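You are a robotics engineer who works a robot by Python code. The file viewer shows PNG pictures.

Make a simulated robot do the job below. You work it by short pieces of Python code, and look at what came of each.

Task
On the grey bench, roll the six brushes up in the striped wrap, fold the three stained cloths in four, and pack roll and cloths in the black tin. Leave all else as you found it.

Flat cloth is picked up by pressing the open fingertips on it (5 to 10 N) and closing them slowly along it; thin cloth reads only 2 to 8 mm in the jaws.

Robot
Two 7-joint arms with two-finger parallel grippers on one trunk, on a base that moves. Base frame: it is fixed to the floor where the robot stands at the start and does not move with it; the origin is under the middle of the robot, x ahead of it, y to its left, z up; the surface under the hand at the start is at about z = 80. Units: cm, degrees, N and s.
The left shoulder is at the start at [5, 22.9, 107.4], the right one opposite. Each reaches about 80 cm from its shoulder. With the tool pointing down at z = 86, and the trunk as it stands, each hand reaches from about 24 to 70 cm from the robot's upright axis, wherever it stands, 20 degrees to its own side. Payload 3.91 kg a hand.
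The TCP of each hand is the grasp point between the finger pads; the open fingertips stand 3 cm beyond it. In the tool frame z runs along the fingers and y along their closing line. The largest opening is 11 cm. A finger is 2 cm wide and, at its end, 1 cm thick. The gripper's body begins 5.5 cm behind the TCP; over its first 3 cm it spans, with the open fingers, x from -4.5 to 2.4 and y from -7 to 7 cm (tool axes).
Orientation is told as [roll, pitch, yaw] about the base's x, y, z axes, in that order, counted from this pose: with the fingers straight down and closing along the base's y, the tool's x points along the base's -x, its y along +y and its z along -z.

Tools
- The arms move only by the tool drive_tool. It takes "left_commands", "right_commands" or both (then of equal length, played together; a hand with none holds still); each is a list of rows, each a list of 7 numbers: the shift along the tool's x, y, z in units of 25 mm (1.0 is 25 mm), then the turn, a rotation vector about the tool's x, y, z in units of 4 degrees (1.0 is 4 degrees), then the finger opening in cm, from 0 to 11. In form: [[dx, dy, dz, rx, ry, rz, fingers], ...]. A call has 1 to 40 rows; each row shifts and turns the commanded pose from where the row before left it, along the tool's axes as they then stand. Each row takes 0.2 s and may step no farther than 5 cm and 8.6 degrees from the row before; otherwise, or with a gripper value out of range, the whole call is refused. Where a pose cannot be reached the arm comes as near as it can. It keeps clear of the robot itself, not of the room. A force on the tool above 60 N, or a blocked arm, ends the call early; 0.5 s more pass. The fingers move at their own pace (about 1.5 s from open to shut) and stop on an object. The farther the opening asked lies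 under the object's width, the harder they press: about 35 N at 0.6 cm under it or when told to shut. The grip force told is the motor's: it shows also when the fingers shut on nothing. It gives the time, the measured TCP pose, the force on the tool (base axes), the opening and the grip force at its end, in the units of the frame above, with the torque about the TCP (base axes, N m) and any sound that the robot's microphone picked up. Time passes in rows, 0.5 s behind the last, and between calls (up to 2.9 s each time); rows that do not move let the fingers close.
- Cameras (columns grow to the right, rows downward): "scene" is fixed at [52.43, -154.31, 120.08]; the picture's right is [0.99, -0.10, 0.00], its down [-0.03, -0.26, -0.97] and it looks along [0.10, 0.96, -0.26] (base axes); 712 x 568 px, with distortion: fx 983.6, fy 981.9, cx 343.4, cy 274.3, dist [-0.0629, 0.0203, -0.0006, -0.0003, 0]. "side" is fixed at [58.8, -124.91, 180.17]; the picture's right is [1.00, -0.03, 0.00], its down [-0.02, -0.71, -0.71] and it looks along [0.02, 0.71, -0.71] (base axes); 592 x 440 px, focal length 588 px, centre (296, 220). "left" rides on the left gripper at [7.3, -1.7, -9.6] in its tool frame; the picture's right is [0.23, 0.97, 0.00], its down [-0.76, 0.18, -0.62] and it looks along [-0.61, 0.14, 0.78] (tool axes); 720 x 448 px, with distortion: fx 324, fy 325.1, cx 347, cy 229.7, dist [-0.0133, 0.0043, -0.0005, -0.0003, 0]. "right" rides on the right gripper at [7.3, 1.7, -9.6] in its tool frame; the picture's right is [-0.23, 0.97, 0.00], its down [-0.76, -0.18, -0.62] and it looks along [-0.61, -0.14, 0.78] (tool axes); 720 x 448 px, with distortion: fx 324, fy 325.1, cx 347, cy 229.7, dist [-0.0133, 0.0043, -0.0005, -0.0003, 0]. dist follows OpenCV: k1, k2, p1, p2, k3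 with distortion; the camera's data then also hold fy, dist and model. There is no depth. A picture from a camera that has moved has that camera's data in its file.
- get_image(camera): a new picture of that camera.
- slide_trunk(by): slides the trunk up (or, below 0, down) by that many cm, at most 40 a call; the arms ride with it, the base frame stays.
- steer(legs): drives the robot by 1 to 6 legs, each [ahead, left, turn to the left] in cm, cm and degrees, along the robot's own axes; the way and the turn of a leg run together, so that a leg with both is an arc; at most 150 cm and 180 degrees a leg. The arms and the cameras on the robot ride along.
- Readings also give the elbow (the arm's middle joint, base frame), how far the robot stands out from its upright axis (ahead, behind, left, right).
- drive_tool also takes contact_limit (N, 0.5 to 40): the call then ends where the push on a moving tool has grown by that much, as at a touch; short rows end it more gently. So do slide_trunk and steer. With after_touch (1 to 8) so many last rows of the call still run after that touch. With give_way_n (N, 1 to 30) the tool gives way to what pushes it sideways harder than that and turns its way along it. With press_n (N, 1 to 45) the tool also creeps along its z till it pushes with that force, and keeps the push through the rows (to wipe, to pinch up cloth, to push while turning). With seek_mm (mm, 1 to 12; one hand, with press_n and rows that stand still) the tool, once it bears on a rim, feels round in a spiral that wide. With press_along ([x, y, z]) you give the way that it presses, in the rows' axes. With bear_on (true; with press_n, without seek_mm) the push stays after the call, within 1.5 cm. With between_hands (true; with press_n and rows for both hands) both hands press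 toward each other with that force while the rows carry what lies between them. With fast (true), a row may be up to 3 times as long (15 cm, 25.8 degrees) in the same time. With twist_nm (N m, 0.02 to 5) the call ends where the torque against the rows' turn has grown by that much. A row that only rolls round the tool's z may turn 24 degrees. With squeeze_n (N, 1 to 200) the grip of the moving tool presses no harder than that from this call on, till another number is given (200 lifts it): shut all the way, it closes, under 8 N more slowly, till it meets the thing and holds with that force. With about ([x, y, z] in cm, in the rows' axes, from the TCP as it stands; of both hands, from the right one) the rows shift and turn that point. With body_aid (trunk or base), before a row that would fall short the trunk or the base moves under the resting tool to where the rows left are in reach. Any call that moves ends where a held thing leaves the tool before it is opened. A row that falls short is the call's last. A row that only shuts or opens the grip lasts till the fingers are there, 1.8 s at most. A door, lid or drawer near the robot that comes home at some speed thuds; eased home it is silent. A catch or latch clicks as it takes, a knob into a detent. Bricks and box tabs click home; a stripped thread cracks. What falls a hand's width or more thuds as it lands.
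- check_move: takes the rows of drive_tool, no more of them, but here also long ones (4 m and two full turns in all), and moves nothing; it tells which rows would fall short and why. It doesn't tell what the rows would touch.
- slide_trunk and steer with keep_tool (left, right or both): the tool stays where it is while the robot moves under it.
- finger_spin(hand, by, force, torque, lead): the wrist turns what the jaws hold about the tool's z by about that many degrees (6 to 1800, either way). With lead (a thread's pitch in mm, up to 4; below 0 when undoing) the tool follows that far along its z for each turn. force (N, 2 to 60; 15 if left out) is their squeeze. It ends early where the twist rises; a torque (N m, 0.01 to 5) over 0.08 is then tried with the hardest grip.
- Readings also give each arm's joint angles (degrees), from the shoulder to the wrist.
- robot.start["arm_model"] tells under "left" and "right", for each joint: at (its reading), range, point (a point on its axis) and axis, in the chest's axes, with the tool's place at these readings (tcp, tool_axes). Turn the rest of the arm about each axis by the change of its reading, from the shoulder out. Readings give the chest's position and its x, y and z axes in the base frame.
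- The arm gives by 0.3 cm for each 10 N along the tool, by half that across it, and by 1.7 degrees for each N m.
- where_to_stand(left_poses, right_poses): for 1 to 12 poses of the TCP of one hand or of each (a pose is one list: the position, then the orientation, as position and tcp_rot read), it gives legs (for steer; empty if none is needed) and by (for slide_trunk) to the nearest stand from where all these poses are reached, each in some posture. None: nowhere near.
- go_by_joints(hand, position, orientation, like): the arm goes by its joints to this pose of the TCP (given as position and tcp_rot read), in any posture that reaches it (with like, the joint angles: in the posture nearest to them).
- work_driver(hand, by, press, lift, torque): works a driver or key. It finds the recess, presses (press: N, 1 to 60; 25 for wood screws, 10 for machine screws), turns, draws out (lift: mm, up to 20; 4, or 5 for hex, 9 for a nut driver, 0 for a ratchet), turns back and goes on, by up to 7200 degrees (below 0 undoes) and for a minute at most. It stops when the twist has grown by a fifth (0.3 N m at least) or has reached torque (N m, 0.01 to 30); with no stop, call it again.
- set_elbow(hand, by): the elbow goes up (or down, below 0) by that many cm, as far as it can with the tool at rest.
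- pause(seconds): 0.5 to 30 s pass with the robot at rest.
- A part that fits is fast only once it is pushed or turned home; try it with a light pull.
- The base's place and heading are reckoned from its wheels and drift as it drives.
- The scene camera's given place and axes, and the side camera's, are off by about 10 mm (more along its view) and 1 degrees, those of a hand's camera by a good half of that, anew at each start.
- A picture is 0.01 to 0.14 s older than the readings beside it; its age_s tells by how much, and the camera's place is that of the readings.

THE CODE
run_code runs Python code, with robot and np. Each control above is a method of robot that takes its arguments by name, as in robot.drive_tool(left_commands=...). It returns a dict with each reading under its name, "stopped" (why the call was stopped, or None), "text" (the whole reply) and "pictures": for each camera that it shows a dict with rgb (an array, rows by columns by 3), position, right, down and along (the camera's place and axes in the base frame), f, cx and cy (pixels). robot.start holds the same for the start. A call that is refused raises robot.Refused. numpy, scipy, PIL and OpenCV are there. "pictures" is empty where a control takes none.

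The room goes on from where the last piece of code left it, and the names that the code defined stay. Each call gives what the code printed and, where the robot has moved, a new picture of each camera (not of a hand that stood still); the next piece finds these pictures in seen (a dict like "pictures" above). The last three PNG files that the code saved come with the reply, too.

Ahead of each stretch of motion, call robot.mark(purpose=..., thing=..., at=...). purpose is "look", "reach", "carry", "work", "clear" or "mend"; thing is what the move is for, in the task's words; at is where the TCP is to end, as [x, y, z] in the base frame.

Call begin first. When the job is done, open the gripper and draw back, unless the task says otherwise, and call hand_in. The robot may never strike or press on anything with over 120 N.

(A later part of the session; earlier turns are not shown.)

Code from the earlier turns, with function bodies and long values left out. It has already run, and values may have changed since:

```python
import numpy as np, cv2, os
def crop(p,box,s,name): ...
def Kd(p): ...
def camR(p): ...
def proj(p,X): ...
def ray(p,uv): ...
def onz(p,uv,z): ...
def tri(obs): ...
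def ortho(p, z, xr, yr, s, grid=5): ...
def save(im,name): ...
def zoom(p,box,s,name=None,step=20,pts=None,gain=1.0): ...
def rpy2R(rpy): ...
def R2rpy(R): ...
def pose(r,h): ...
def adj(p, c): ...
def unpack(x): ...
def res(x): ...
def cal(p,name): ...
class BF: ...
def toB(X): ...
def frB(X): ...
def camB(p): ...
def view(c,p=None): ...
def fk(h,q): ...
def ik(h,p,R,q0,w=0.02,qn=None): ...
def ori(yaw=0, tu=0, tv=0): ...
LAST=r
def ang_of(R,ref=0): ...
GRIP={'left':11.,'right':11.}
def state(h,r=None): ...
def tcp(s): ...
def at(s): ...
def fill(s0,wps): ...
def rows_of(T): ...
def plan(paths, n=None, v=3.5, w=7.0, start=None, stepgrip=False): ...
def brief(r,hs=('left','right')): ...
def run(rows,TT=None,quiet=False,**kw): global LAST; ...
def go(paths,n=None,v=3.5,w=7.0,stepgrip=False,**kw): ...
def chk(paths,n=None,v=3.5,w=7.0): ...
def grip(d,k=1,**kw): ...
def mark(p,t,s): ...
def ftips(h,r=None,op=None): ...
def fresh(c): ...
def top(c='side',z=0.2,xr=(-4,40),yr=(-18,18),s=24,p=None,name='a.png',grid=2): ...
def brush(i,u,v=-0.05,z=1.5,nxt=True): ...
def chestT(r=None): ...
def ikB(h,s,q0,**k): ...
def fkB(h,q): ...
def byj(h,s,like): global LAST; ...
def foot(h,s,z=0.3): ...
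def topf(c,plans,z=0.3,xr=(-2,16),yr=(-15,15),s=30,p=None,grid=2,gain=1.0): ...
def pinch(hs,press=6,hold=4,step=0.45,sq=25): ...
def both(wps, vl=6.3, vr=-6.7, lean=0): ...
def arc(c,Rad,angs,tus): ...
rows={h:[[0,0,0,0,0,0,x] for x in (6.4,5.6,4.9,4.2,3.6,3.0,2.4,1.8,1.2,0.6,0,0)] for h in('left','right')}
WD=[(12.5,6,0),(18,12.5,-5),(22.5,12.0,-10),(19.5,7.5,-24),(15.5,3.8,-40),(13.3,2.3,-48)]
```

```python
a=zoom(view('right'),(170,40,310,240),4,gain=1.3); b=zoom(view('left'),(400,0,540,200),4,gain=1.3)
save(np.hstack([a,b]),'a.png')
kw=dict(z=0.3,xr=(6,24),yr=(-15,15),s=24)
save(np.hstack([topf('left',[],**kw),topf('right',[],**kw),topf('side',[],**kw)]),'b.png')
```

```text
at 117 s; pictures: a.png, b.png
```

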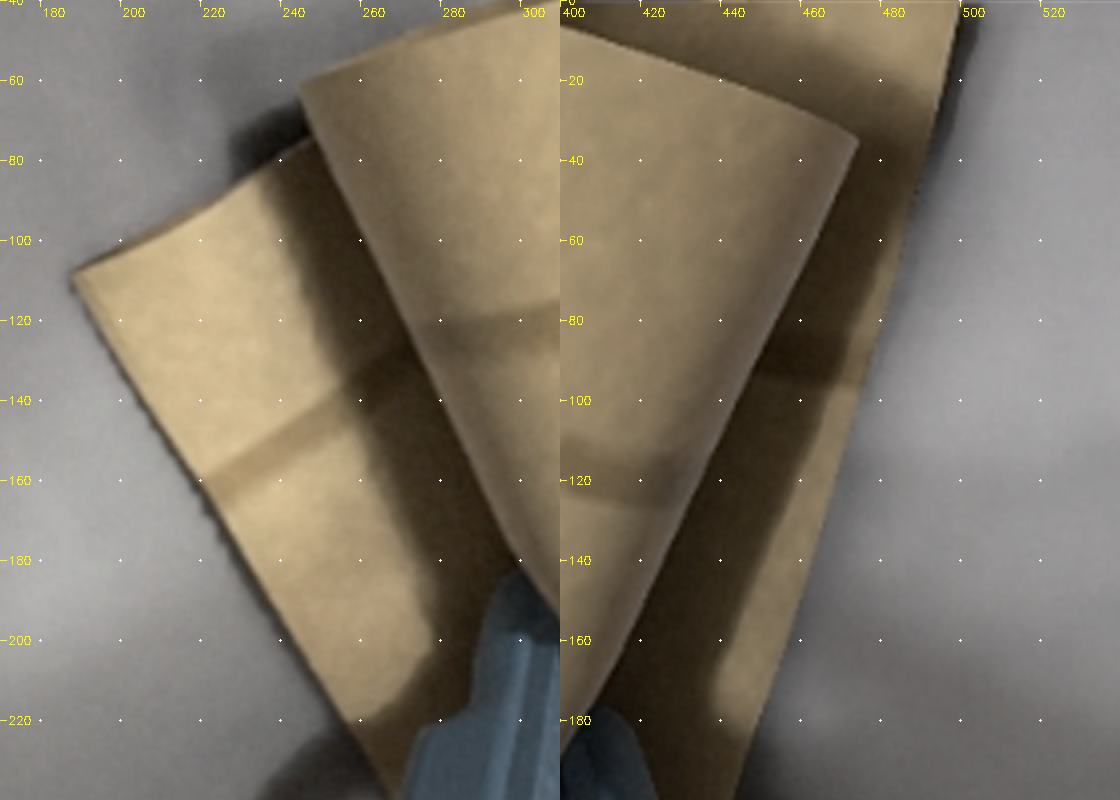

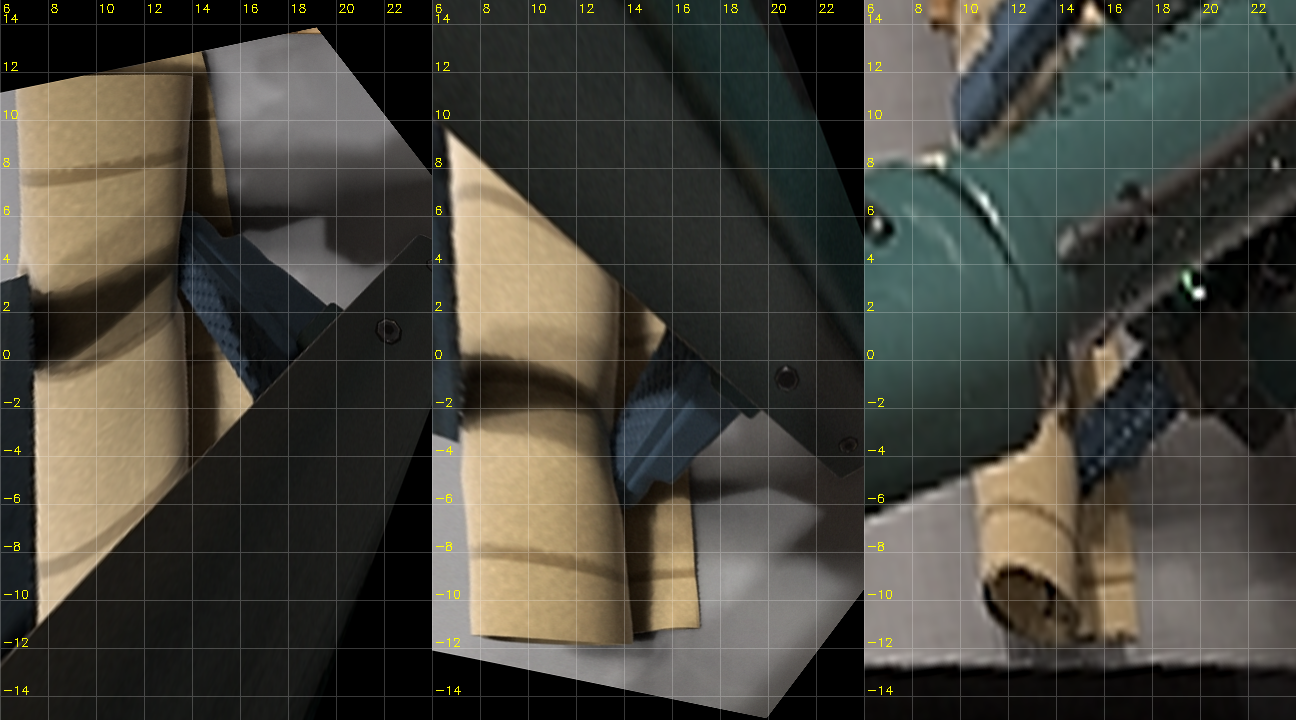

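```python
mark('reach','roll',[11,5.6,5.5,-90,0,0])
go(both([(13.3,3.2,-48,4.8),(14.6,3.9,-46,6.0),(14.5,7.2,-28,5.0),(11.5,6.0,0,1.2)],vl=5.6,vr=-5.6),n=[3,3,4,6])
zoom(fresh('scene'),(200,190,370,290),5,'a.png',gain=1.2);
zoom(fresh('side'),(220,160,350,250),6,'b.png',gain=1.2);
```

```text
left [11.47, 5.57, 6.0, -89.75, 0.4, 0.0, 1.2] w 2.73 gf 0.2 F [-0.1, -0.1, 0.2] q [100, 26, -101, 109, 97, -81, -8]
right [11.51, -5.59, 6.03, 89.85, 0.0, 0.1, 1.2] w 2.92 gf 0.1 F [0.0, -0.1, -0.1] q [100, 26, -100, 109, 97, -82, -8]
t 120.7 stopped None ["left joints allow a turn about the tool's z of: [160.0, -180.0]", "right joints allow a turn about the tool's z of: [180.0, -160.0]"]
at 121 s; pictures: scene, right, left, side, a.png, b.png
```

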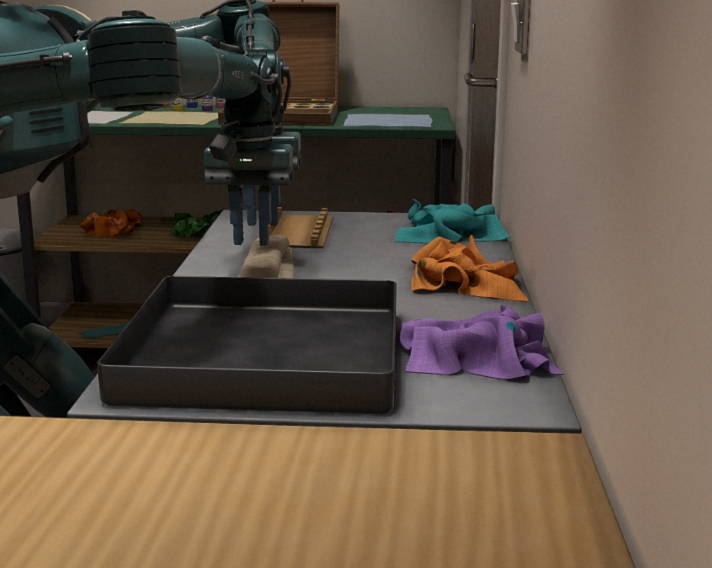

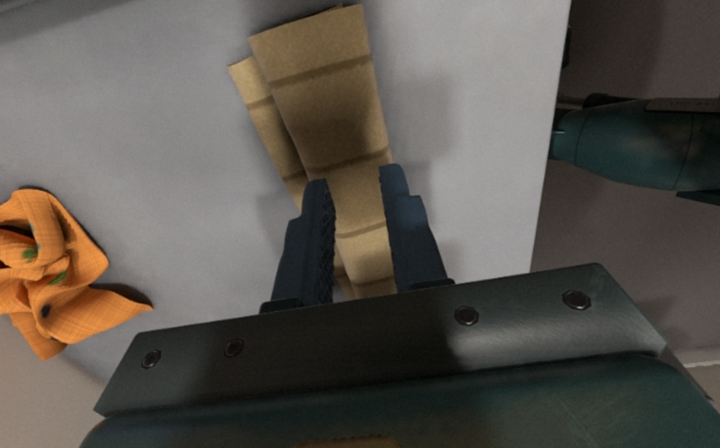

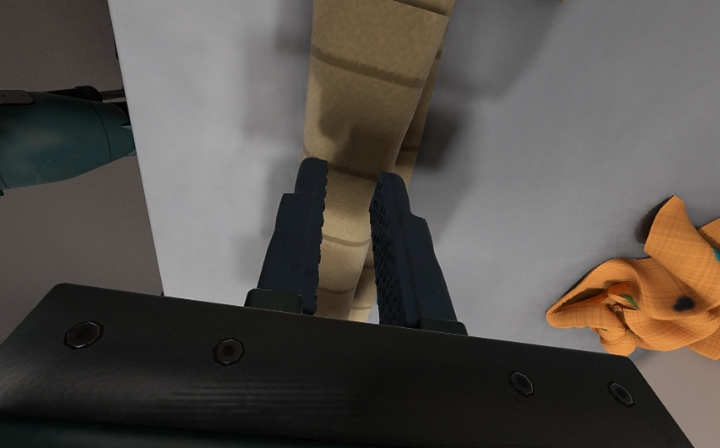

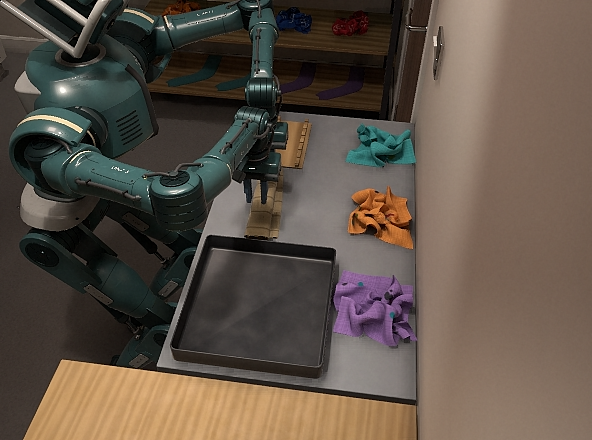

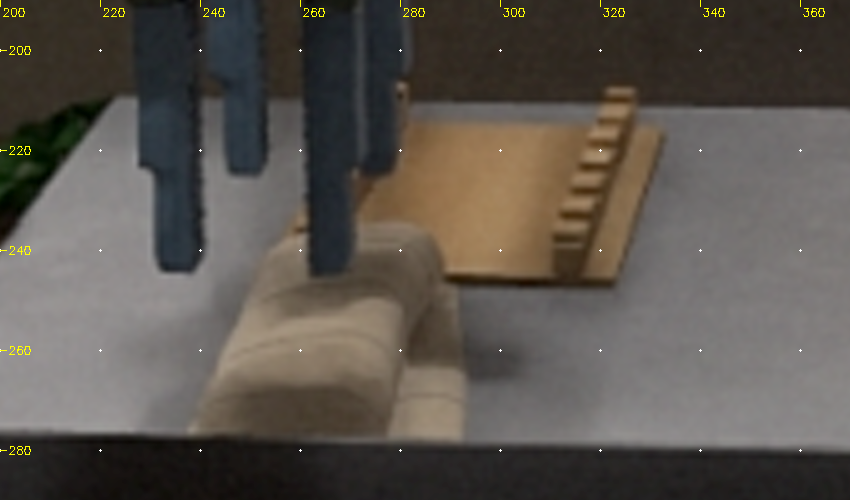

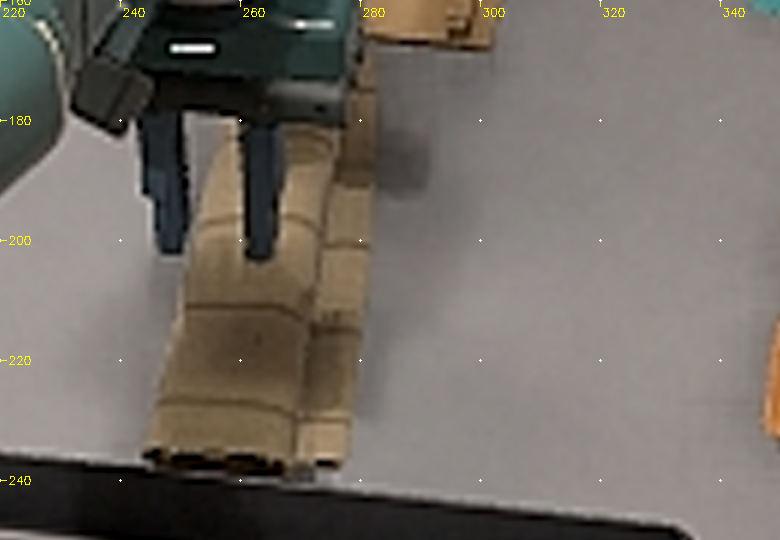

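```python
kw=dict(z=2.0,xr=(6,22),yr=(-15,15),s=24)
save(np.hstack([topf('left',[],**kw),topf('right',[],**kw),topf('side',[],**kw)]),'a.png')
Sc=view('scene')
for z in(2,3):
    print(z,proj(Sc,[[12.5,v,z] for v in(-10,-5,0,5,10)]).round(0).tolist())
zoom(Sc,(225,225,305,285),10,'b.png',step=10,gain=1.1);
```

```text
2 [[253.0, 281.0], [258.0, 270.0], [264.0, 260.0], [268.0, 250.0], [273.0, 242.0]]
3 [[253.0, 274.0], [258.0, 263.0], [263.0, 253.0], [268.0, 244.0], [273.0, 235.0]]
at 121 s; pictures: a.png, b.png
```

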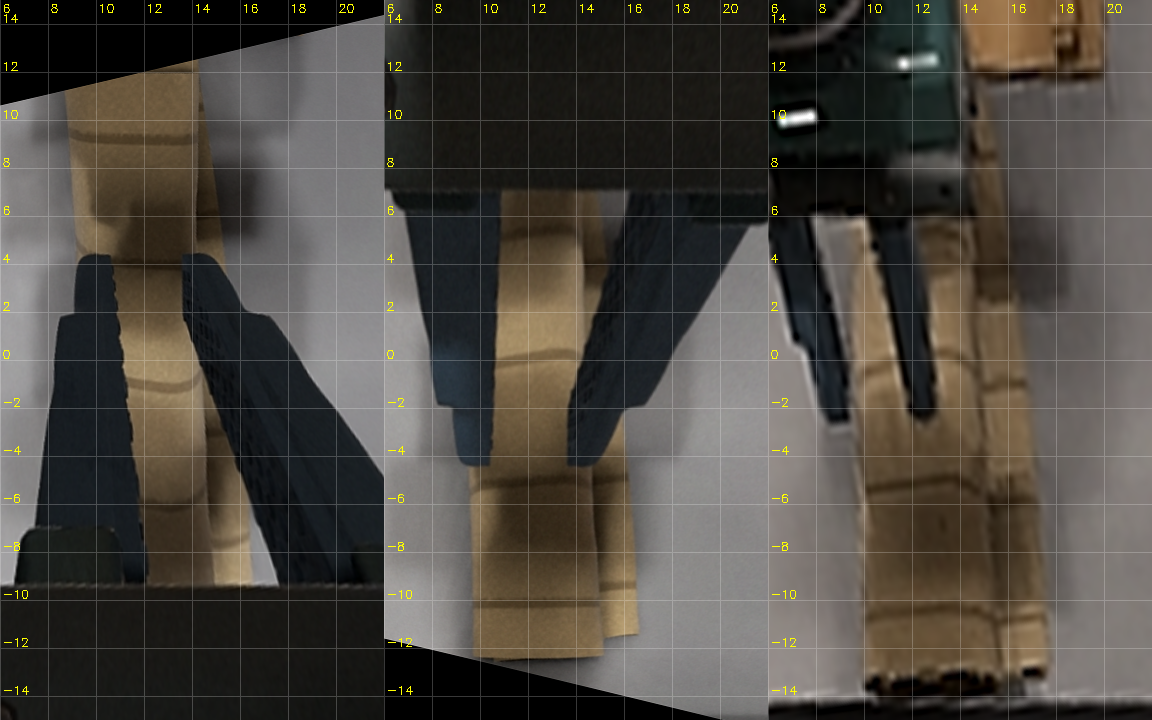

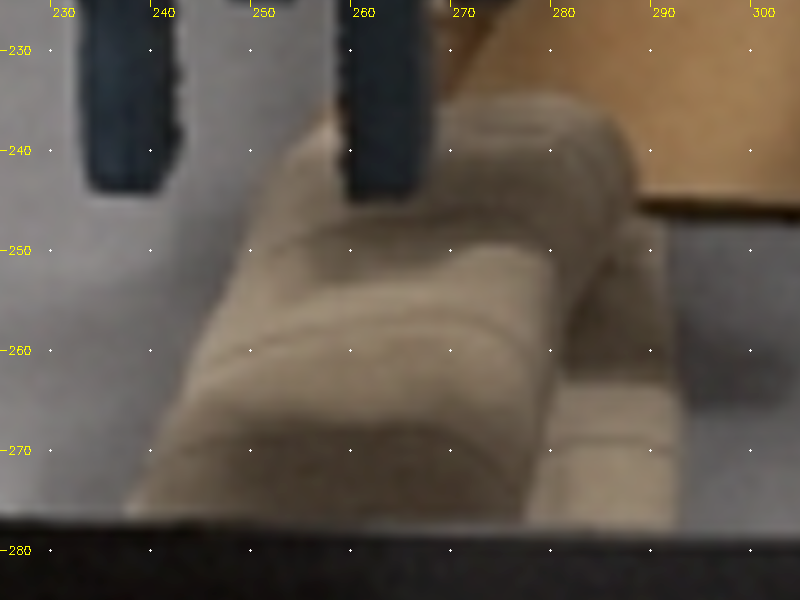

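```python
go({'left':[[10.9,5.2,2.7,-90,0,0,0.8]],'right':[[11.0,-5.2,2.4,90,0,0,0.8]]},n=[5],squeeze_n=25)
mark('work','roll',[20.4,5.2,2.3,-90,0,0])
def shiftrows(h,dB,n,op=None,hold=0):
    R=tcp(state(h))[1]; d=R.T@np.array(dB,float)/2.5/n; o=GRIP[h] if op is None else op
    return [[0,0,0,0,0,0,o]]*hold+[list(d)+[0,0,0,o]]*n
r=run({h:shiftrows(h,[9.0,0,0],20,hold=5) for h in('left','right')},press_n=2.2)
zoom(fresh('scene'),(220,190,390,290),5,'a.png',gain=1.2);
zoom(fresh('side'),(230,160,360,250),6,'b.png',gain=1.2);
```

```text
left [10.94, 5.21, 2.63, -89.95, -0.0, 0.0, 0.8] w 0.76 gf 0.1 F [-0.2, -0.0, 0.0] q [97, 25, -104, 109, 93, -78, -7]
right [11.0, -5.19, 2.37, 89.85, -0.0, -0.3, 0.8] w 0.89 gf 0.0 F [0.0, 0.0, -0.1] q [96, 25, -103, 109, 92, -79, -6]
t 123.1 stopped None ["left joints allow a turn about the tool's z of: [160.0, -150.0]", "right joints allow a turn about the tool's z of: [180.0, -160.0]"]
left [19.83, 5.23, 2.06, -89.95, -0.1, -0.1, 0.8] w 0.76 gf 0.0 F [-0.7, -0.9, 2.2] q [94, 20, -102, 88, 94, -79, -23]
right [19.95, -5.18, 1.82, 89.95, -0.0, -0.1, 0.8] w 0.7 gf 0.1 F [-0.7, 1.2, 2.2] q [93, 20, -101, 88, 93, -80, -23]
t 128.6 stopped None ["left joints allow a turn about the tool's z of: [140.0, -210.0]", "right joints allow a turn about the tool's z of: [190.0, -140.0]"]
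at 129 s; pictures: scene, right, left, side, a.png, b.png
```

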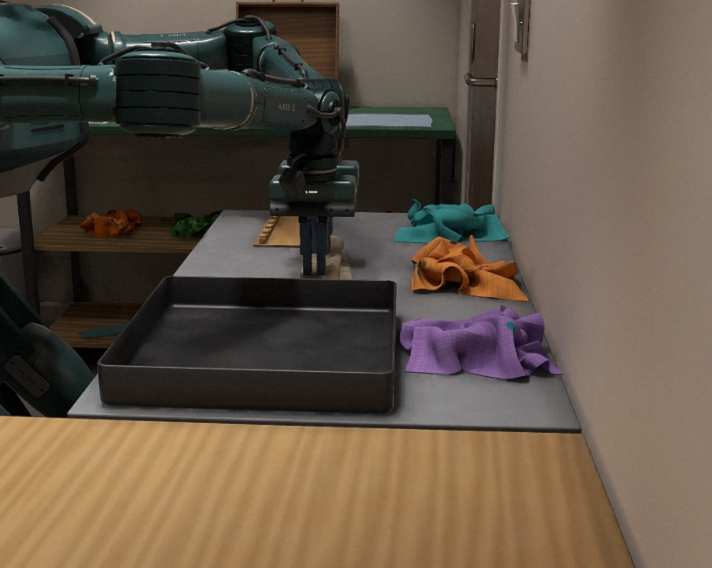

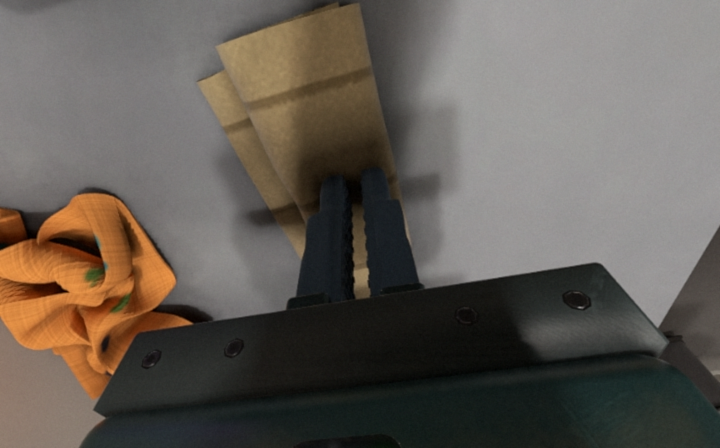

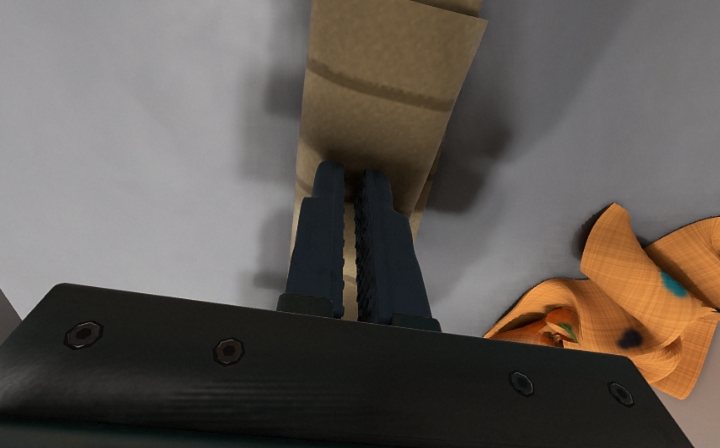

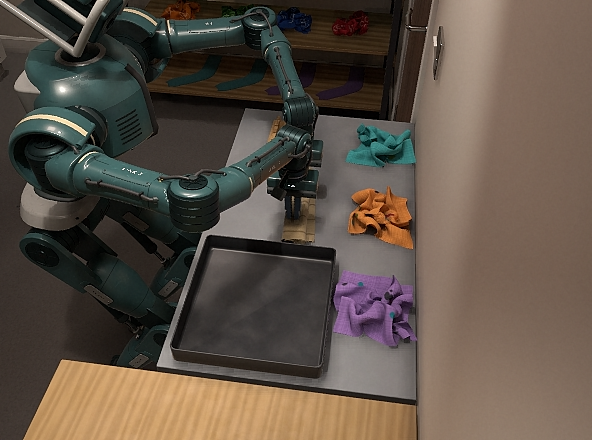

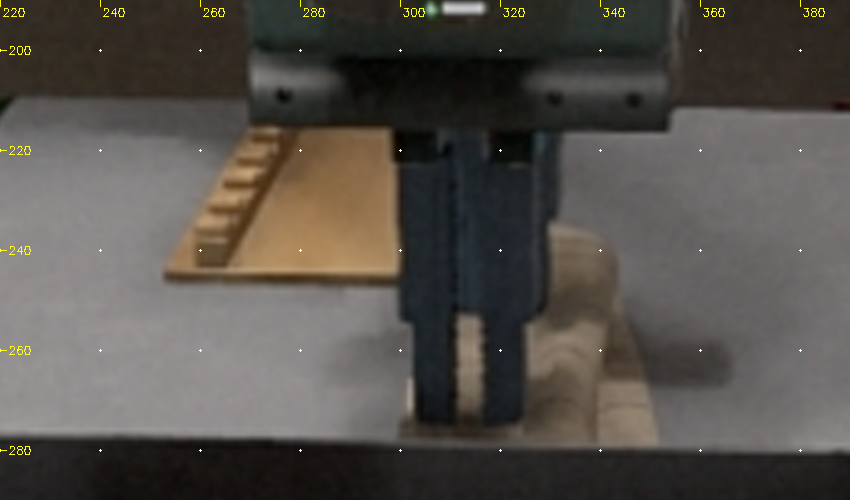

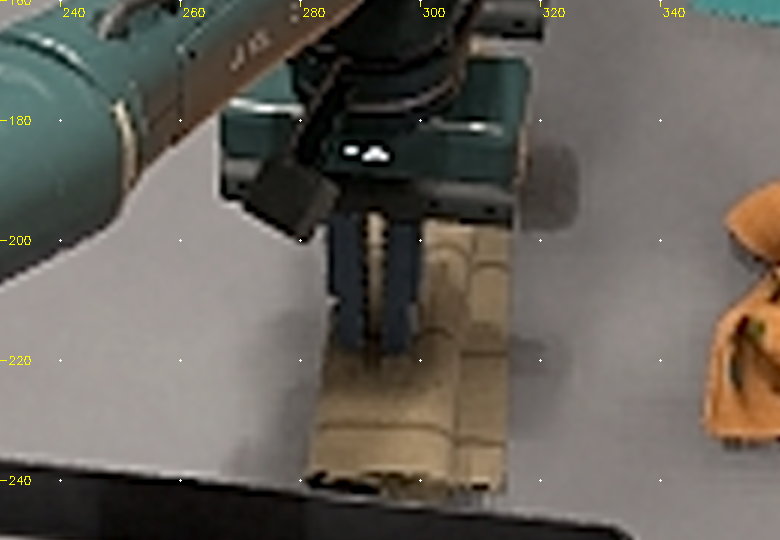

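```python
kw=dict(z=1.2,xr=(14,30),yr=(-15,15),s=24)
save(np.hstack([topf('left',[],**kw),topf('right',[],**kw),topf('side',[],**kw)]),'a.png')
VL,VR,LEAN=3.9,-4.3,8
def rp(h,C,th,e,op=None,v=None):
    v=(VL if h=='left' else VR) if v is None else v
    return [C[0]+e*np.sin(np.radians(th)),v,C[1]-e*np.cos(np.radians(th)),-90 if h=='left' else 90,th,-LEAN if h=='left' else LEAN,op]
C=(13,6.0)
for th in(-50,42):
    q,e1,e2=ikB('left',rp('left',C,th,1.6,3),LAST['left_joint angles']); print(th,q.round(0),e1,e2)
mark('mend','roll',[21,VL,0.8,-90,0,-LEAN])
go({'left':[[19.9,5.0,3.6,-90,0,-2,2.5],[21.0,VL,3.7,-90,0,-LEAN,7.2]],'right':[[20.0,-5.1,3.5,90,0,2,2.5],[21.2,VR,3.6,90,0,LEAN,7.2]]},n=[3,5]);
```

```text
-50 [  88.   12. -104.   60.  138. -104.  -38.] 0.0010181452155288838 0.002738732861624783
42 [  92.   28. -107.  132.   37.  -82.   20.] 0.0008664954405281029 0.002323860940679763
left [21.1, 3.86, 3.65, -90.06, -0.11, -7.7, 7.2] w 7.18 gf 0.1 F [-0.4, 0.1, 0.0] q [93, 22, -98, 86, 97, -76, -27]
right [21.28, -4.4, 3.49, 89.85, 0.02, 7.6, 7.2] w 7.21 gf 0.1 F [-0.4, 0.2, -0.2] q [92, 23, -97, 87, 95, -77, -27]
t 131.1 stopped None ["left joints allow a turn about the tool's z of: [140.0, -200.0]", "right joints allow a turn about the tool's z of: [200.0, -140.0]"]
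at 131 s; pictures: scene, right, left, side, a.png
```

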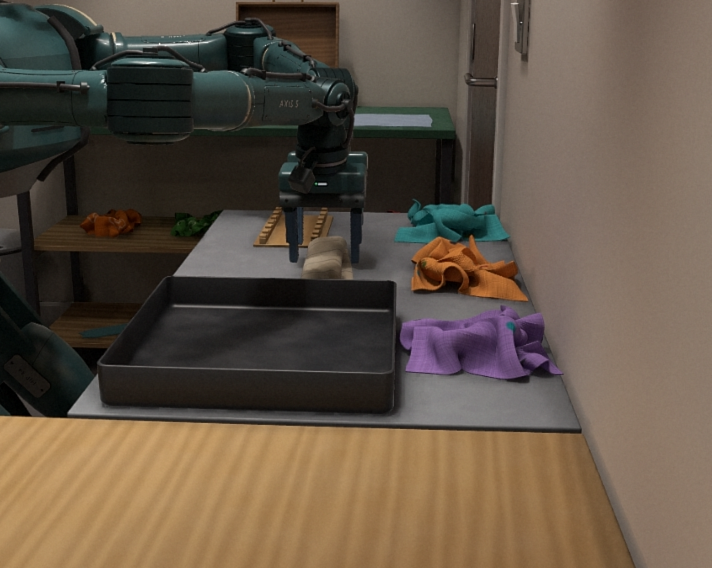

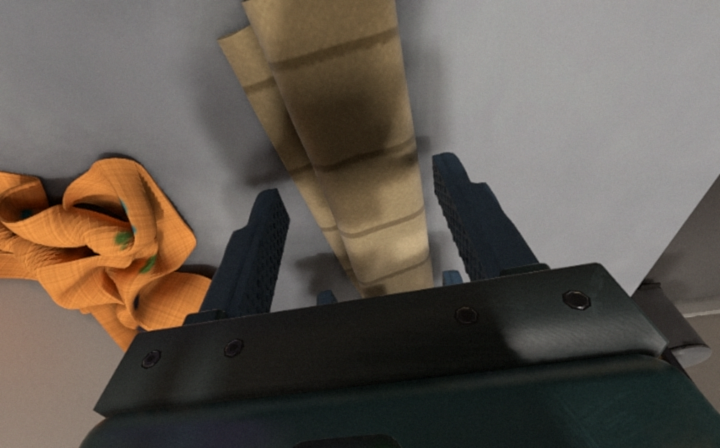

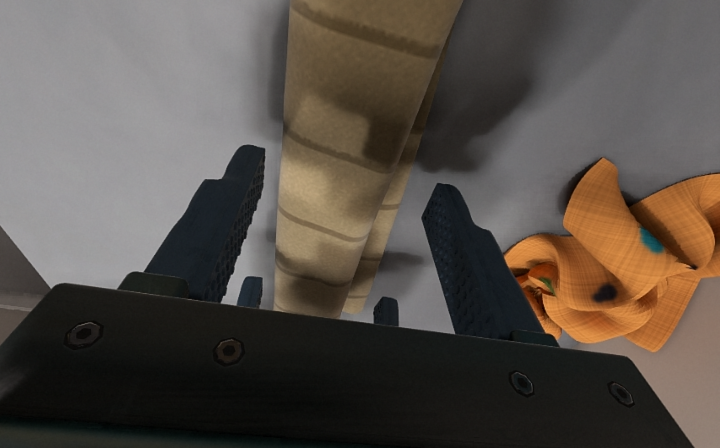

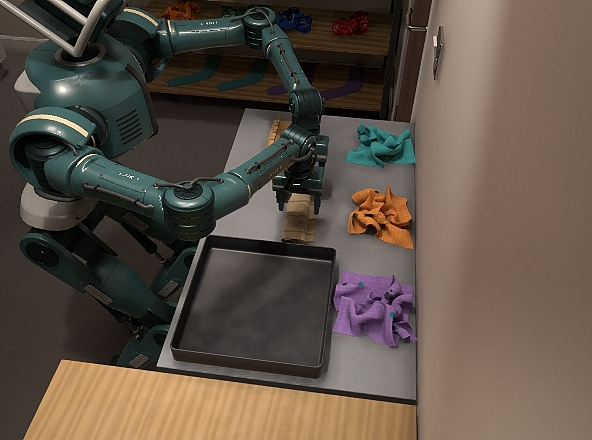

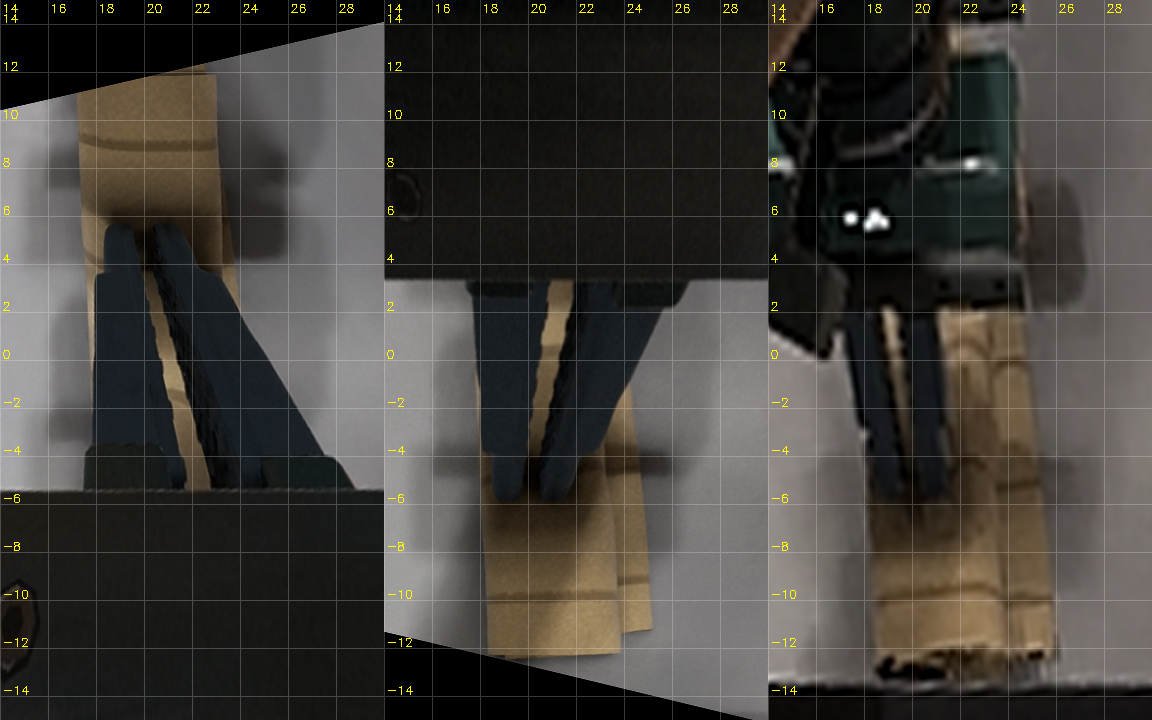

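```python
go({'left':[[20.5,VL,0.9,-90,0,-LEAN,7.2]],'right':[[20.7,VR,0.8,90,0,LEAN,7.2]]},n=[4],quiet=True)
r=grip({'left':0,'right':0},k=2,squeeze_n=14)
assert 1.5<r['left_grip_width']<4.5 and 1.5<r['right_grip_width']<4.5
mark('work','roll',rp('left',C,-50,1.2,0))
go({h:[rp(h,(19.5,5.0),-8,1.2),rp(h,C,-50,1.2)] for h in('left','right')},n=[5,9])
zoom(fresh('scene'),(200,170,370,290),5,'a.png',gain=1.2);
zoom(fresh('side'),(220,160,350,250),6,'b.png',gain=1.2);
```

```text
left [20.5, 3.75, 1.46, -90.18, 0.47, -8.5, 0.0] w 1.43 gf 12.5 F [0.1, -1.8, 9.4] q [90, 23, -99, 88, 94, -74, -26]
right [20.66, -4.08, 1.32, 90.14, 0.08, 8.6, 0.0] w 1.4 gf 11.9 F [-0.4, 2.4, 7.2] q [89, 23, -97, 88, 93, -75, -27]
t 137.2 stopped None ["left joints allow a turn about the tool's z of: [140.0, -200.0]", "right joints allow a turn about the tool's z of: [200.0, -140.0]"]
Traceback (most recent call last):
  File "code39", line 4, in <module>
    assert 1.5<r['left_grip_width']<4.5 and 1.5<r['right_grip_width']<4.5
           ^^^^^^^^^^^^^^^^^^^^^^^^^^^^^^^^^^^^^^^^^^^^^^^^^^^^^^^^^^^^^^
AssertionError
at 137 s; pictures: scene, right, left, side
```

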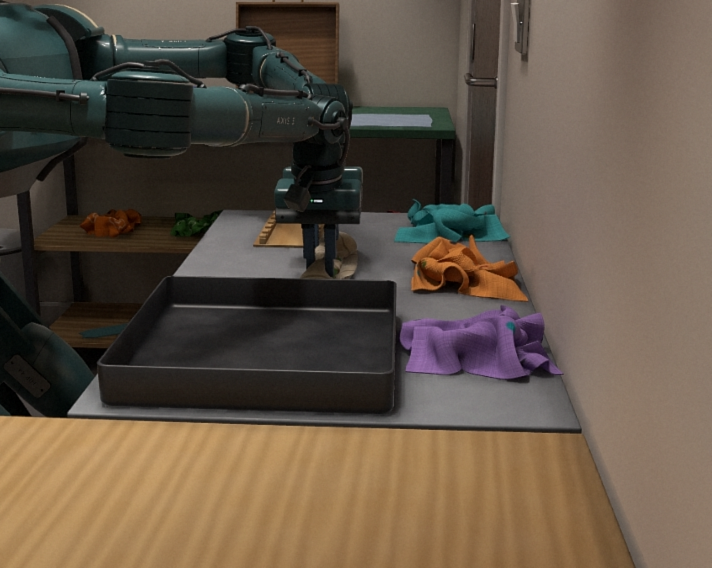

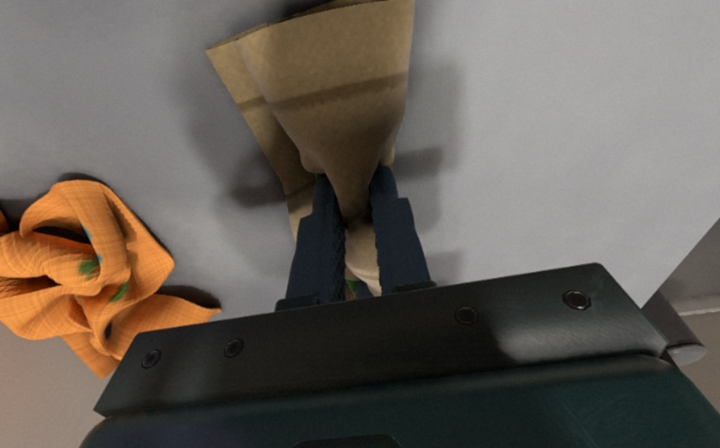

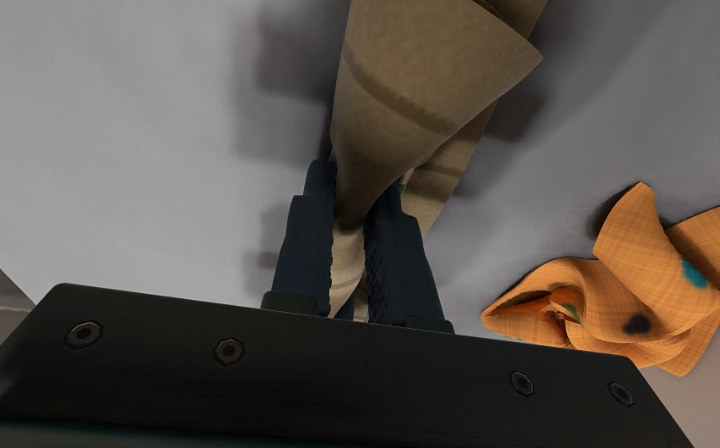

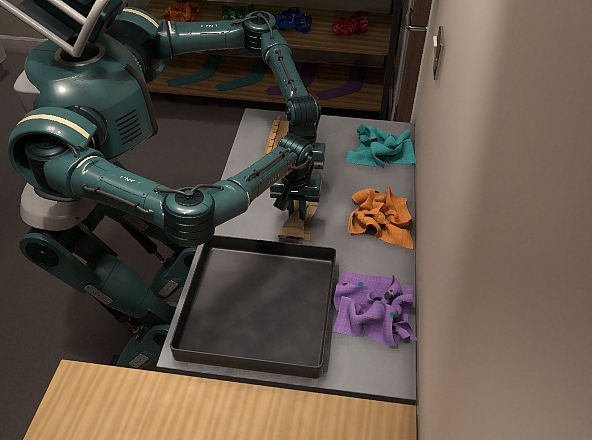

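```python
a=zoom(view('right'),(270,120,420,330),4,gain=1.9); b=zoom(view('left'),(310,120,460,330),4,gain=1.9)
save(np.hstack([a,b]),'a.png')
zoom(view('scene'),(290,215,370,285),10,'b.png',step=10,gain=1.4);
zoom(view('side'),(270,185,330,250),10,'c.png',step=10,gain=1.4);
```

```text
at 137 s; pictures: a.png, b.png, c.png
```

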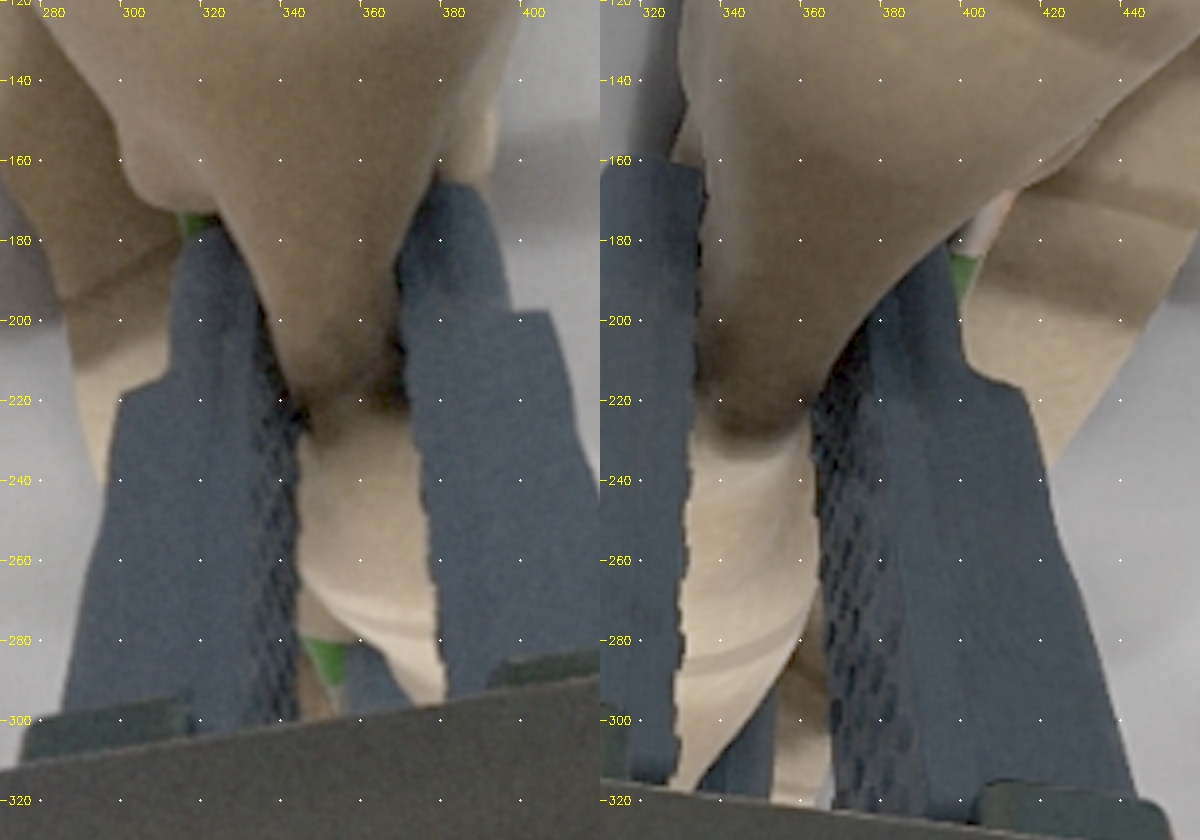

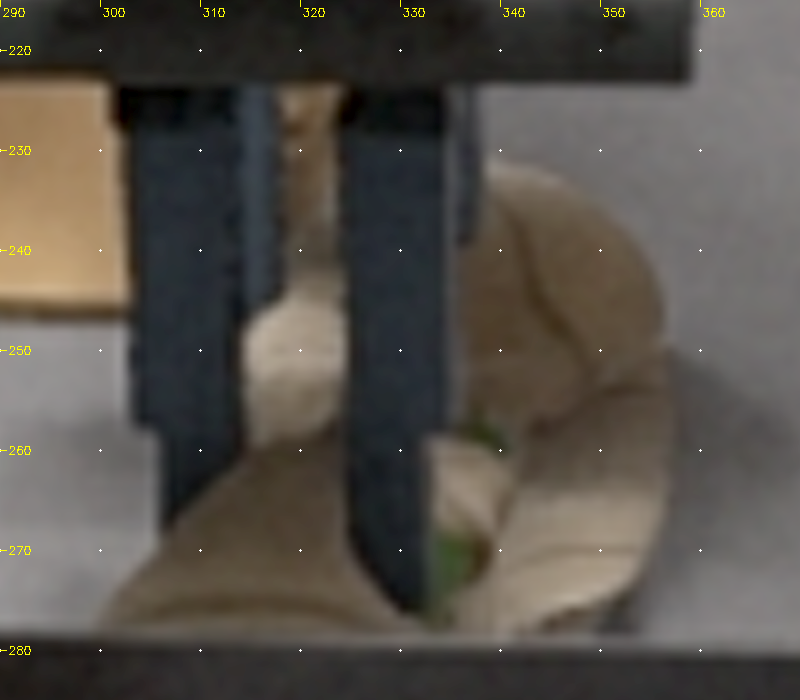

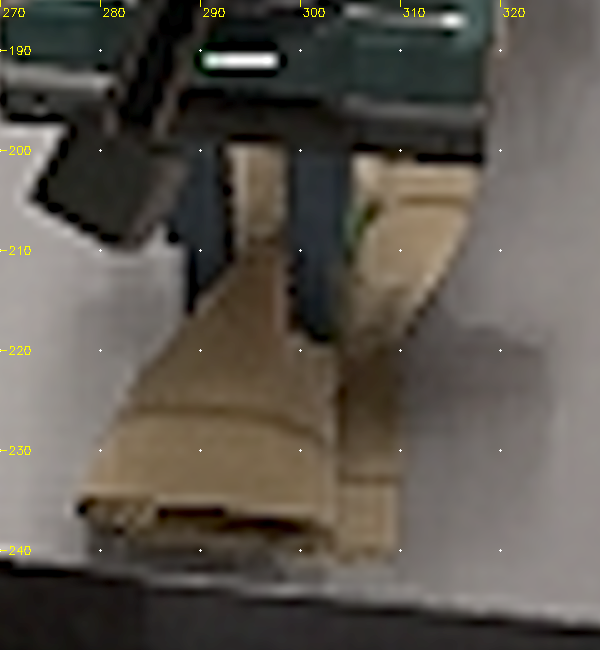

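```python
mark('mend','roll',[20.5,VL,3.7,-90,0,-LEAN])
def rel(h,steps):
    # steps: (dB vector, opening) relative rows in the present tool frame
    R=tcp(state(h))[1]
    return [list(R.T@np.array(d,float)/2.5)+[0,0,0,o] for d,o in steps]
st=[((0,0,0.35),1.9),((0,0,0.35),2.4),((0,0,0.2),2.9),((0,0,0.1),3.5),((0,0,0.1),4.2),((0,0,0.3),5.0),((0,0,0.6),6.0),((0,0,0.8),7.2)]
run({h:rel(h,st) for h in('left','right')},squeeze_n=25);
```

```text
left [20.45, 3.86, 3.69, -90.25, -0.04, -8.1, 7.2] w 7.26 gf 0.0 F [-0.2, 0.2, -0.2] q [93, 23, -98, 88, 96, -76, -26]
right [20.65, -4.24, 3.65, 90.08, -0.21, 8.3, 7.2] w 7.18 gf 0.1 F [-0.3, 0.1, -0.3] q [92, 24, -97, 88, 96, -77, -26]
t 139.4 stopped None ["left joints allow a turn about the tool's z of: [140.0, -200.0]", "right joints allow a turn about the tool's z of: [200.0, -140.0]"]
at 139 s; pictures: scene, right, left, side
```

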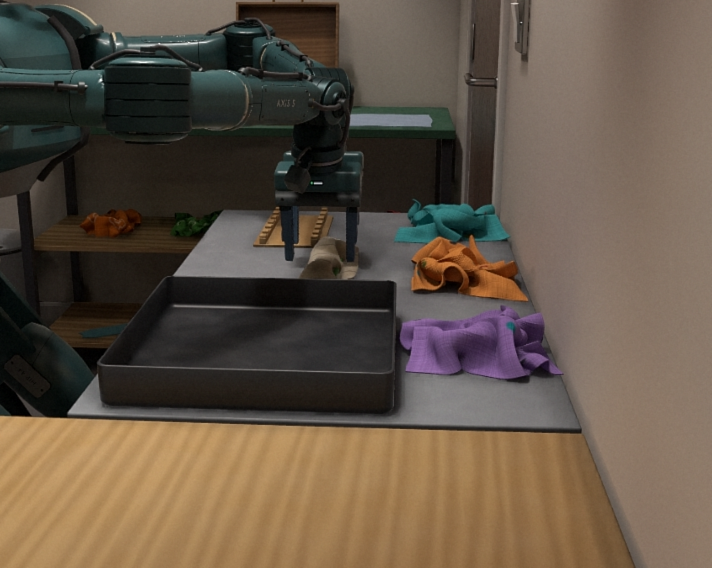

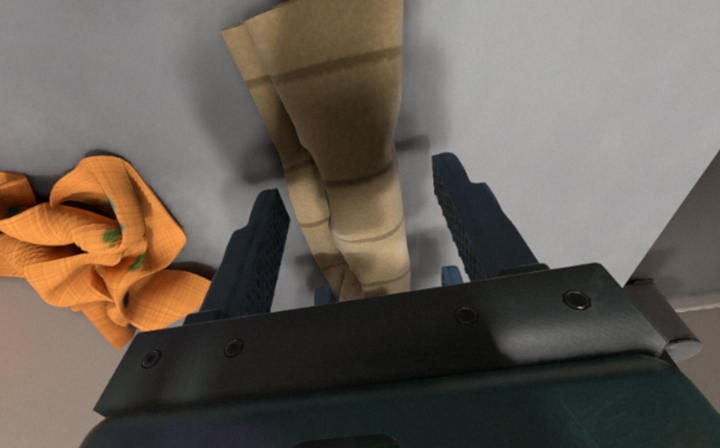

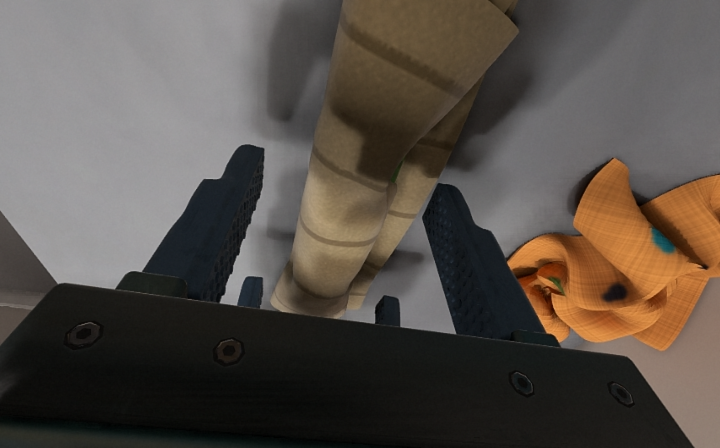

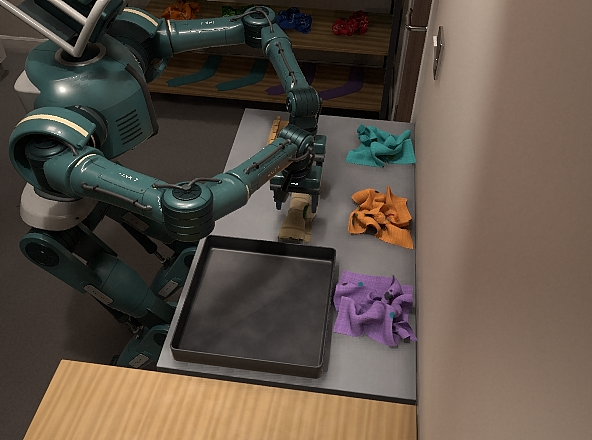

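```python
a=zoom(view('right'),(270,100,420,310),4,gain=1.9); b=zoom(view('left'),(310,100,460,310),4,gain=1.9)
save(np.hstack([a,b]),'a.png')
zoom(view('scene'),(290,215,370,285),10,'b.png',step=10,gain=1.4);
zoom(view('side'),(270,185,330,250),10,'c.png',step=10,gain=1.4);
```

```text
at 139 s; pictures: a.png, b.png, c.png
```

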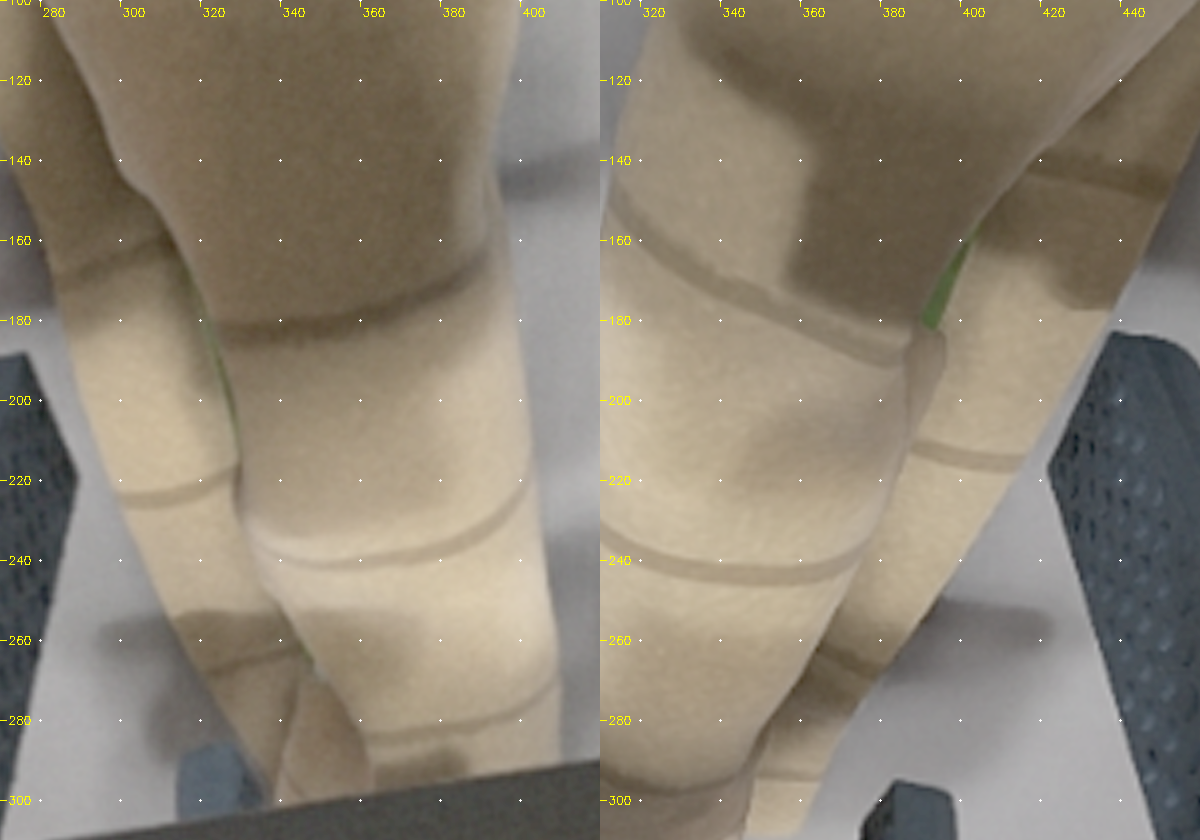

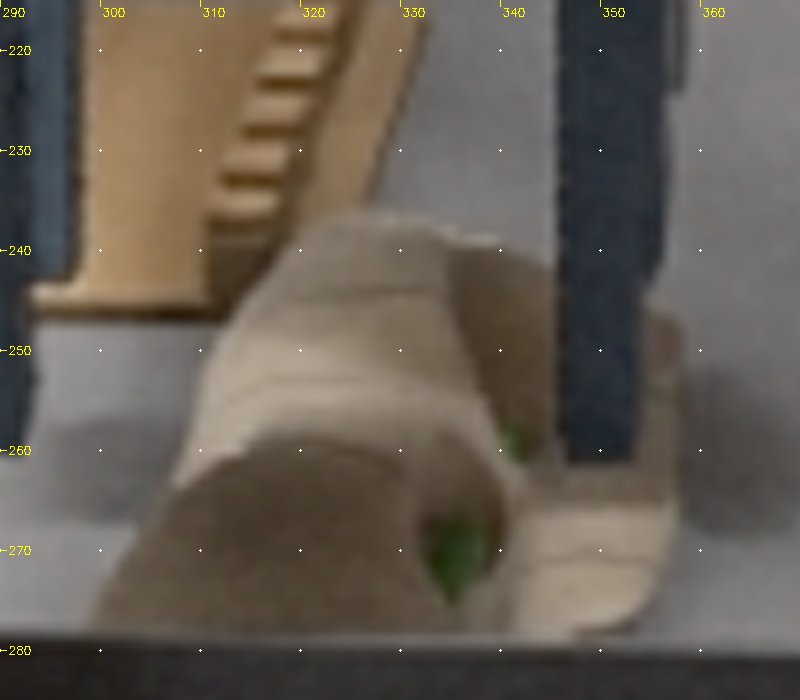

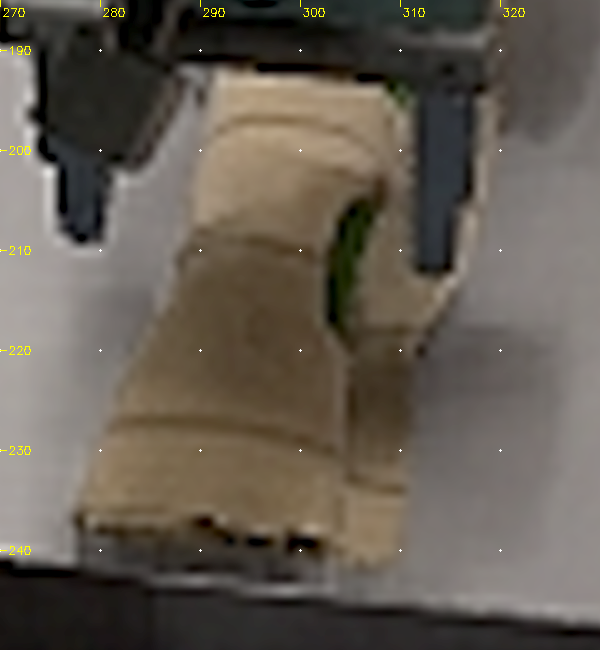

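```python
VL,VR,LEAN=4.5,-4.9,4
mark('mend','roll',[20.6,VL,0.5,-90,3,-LEAN])
go({'left':[[20.6,VL,0.52,-90,3,-LEAN,7.2]],'right':[[20.6,VR,0.37,90,3,LEAN,7.2]]},n=[6],contact_limit=3)
rows={h:[[0,0,0,0,0,0,x] for x in (5.0,2.6,2.6)] for h in('left','right')}
r=run(rows,squeeze_n=9)
```

```text
left [20.61, 4.51, 0.56, -89.73, 3.01, -4.09, 7.2] w 7.24 gf 0.0 F [-0.1, -0.0, 2.2] q [91, 22, -101, 89, 90, -74, -22]
right [20.59, -4.94, 0.4, 90.25, 2.88, 4.02, 7.2] w 7.18 gf 0.0 F [-0.2, 0.3, -0.1] q [90, 22, -100, 90, 89, -75, -23]
t 141.5 stopped None ["left joints allow a turn about the tool's z of: [150.0, -190.0]", "right joints allow a turn about the tool's z of: [190.0, -150.0]"]
left [20.77, 4.56, 0.52, -89.73, 3.11, -3.99, 2.6] w 3.54 gf 6.1 F [2.6, 0.3, 0.9] q [91, 22, -101, 89, 90, -74, -22]
right [20.77, -4.94, 0.43, 90.23, 3.08, 4.02, 2.6] w 3.56 gf 6.7 F [3.0, -0.0, 0.4] q [90, 22, -100, 90, 89, -75, -23]
t 144.7 stopped None ["left joints allow a turn about the tool's z of: [150.0, -190.0]", "right joints allow a turn about the tool's z of: [190.0, -150.0]"]
at 145 s; pictures: scene, right, left, side
```

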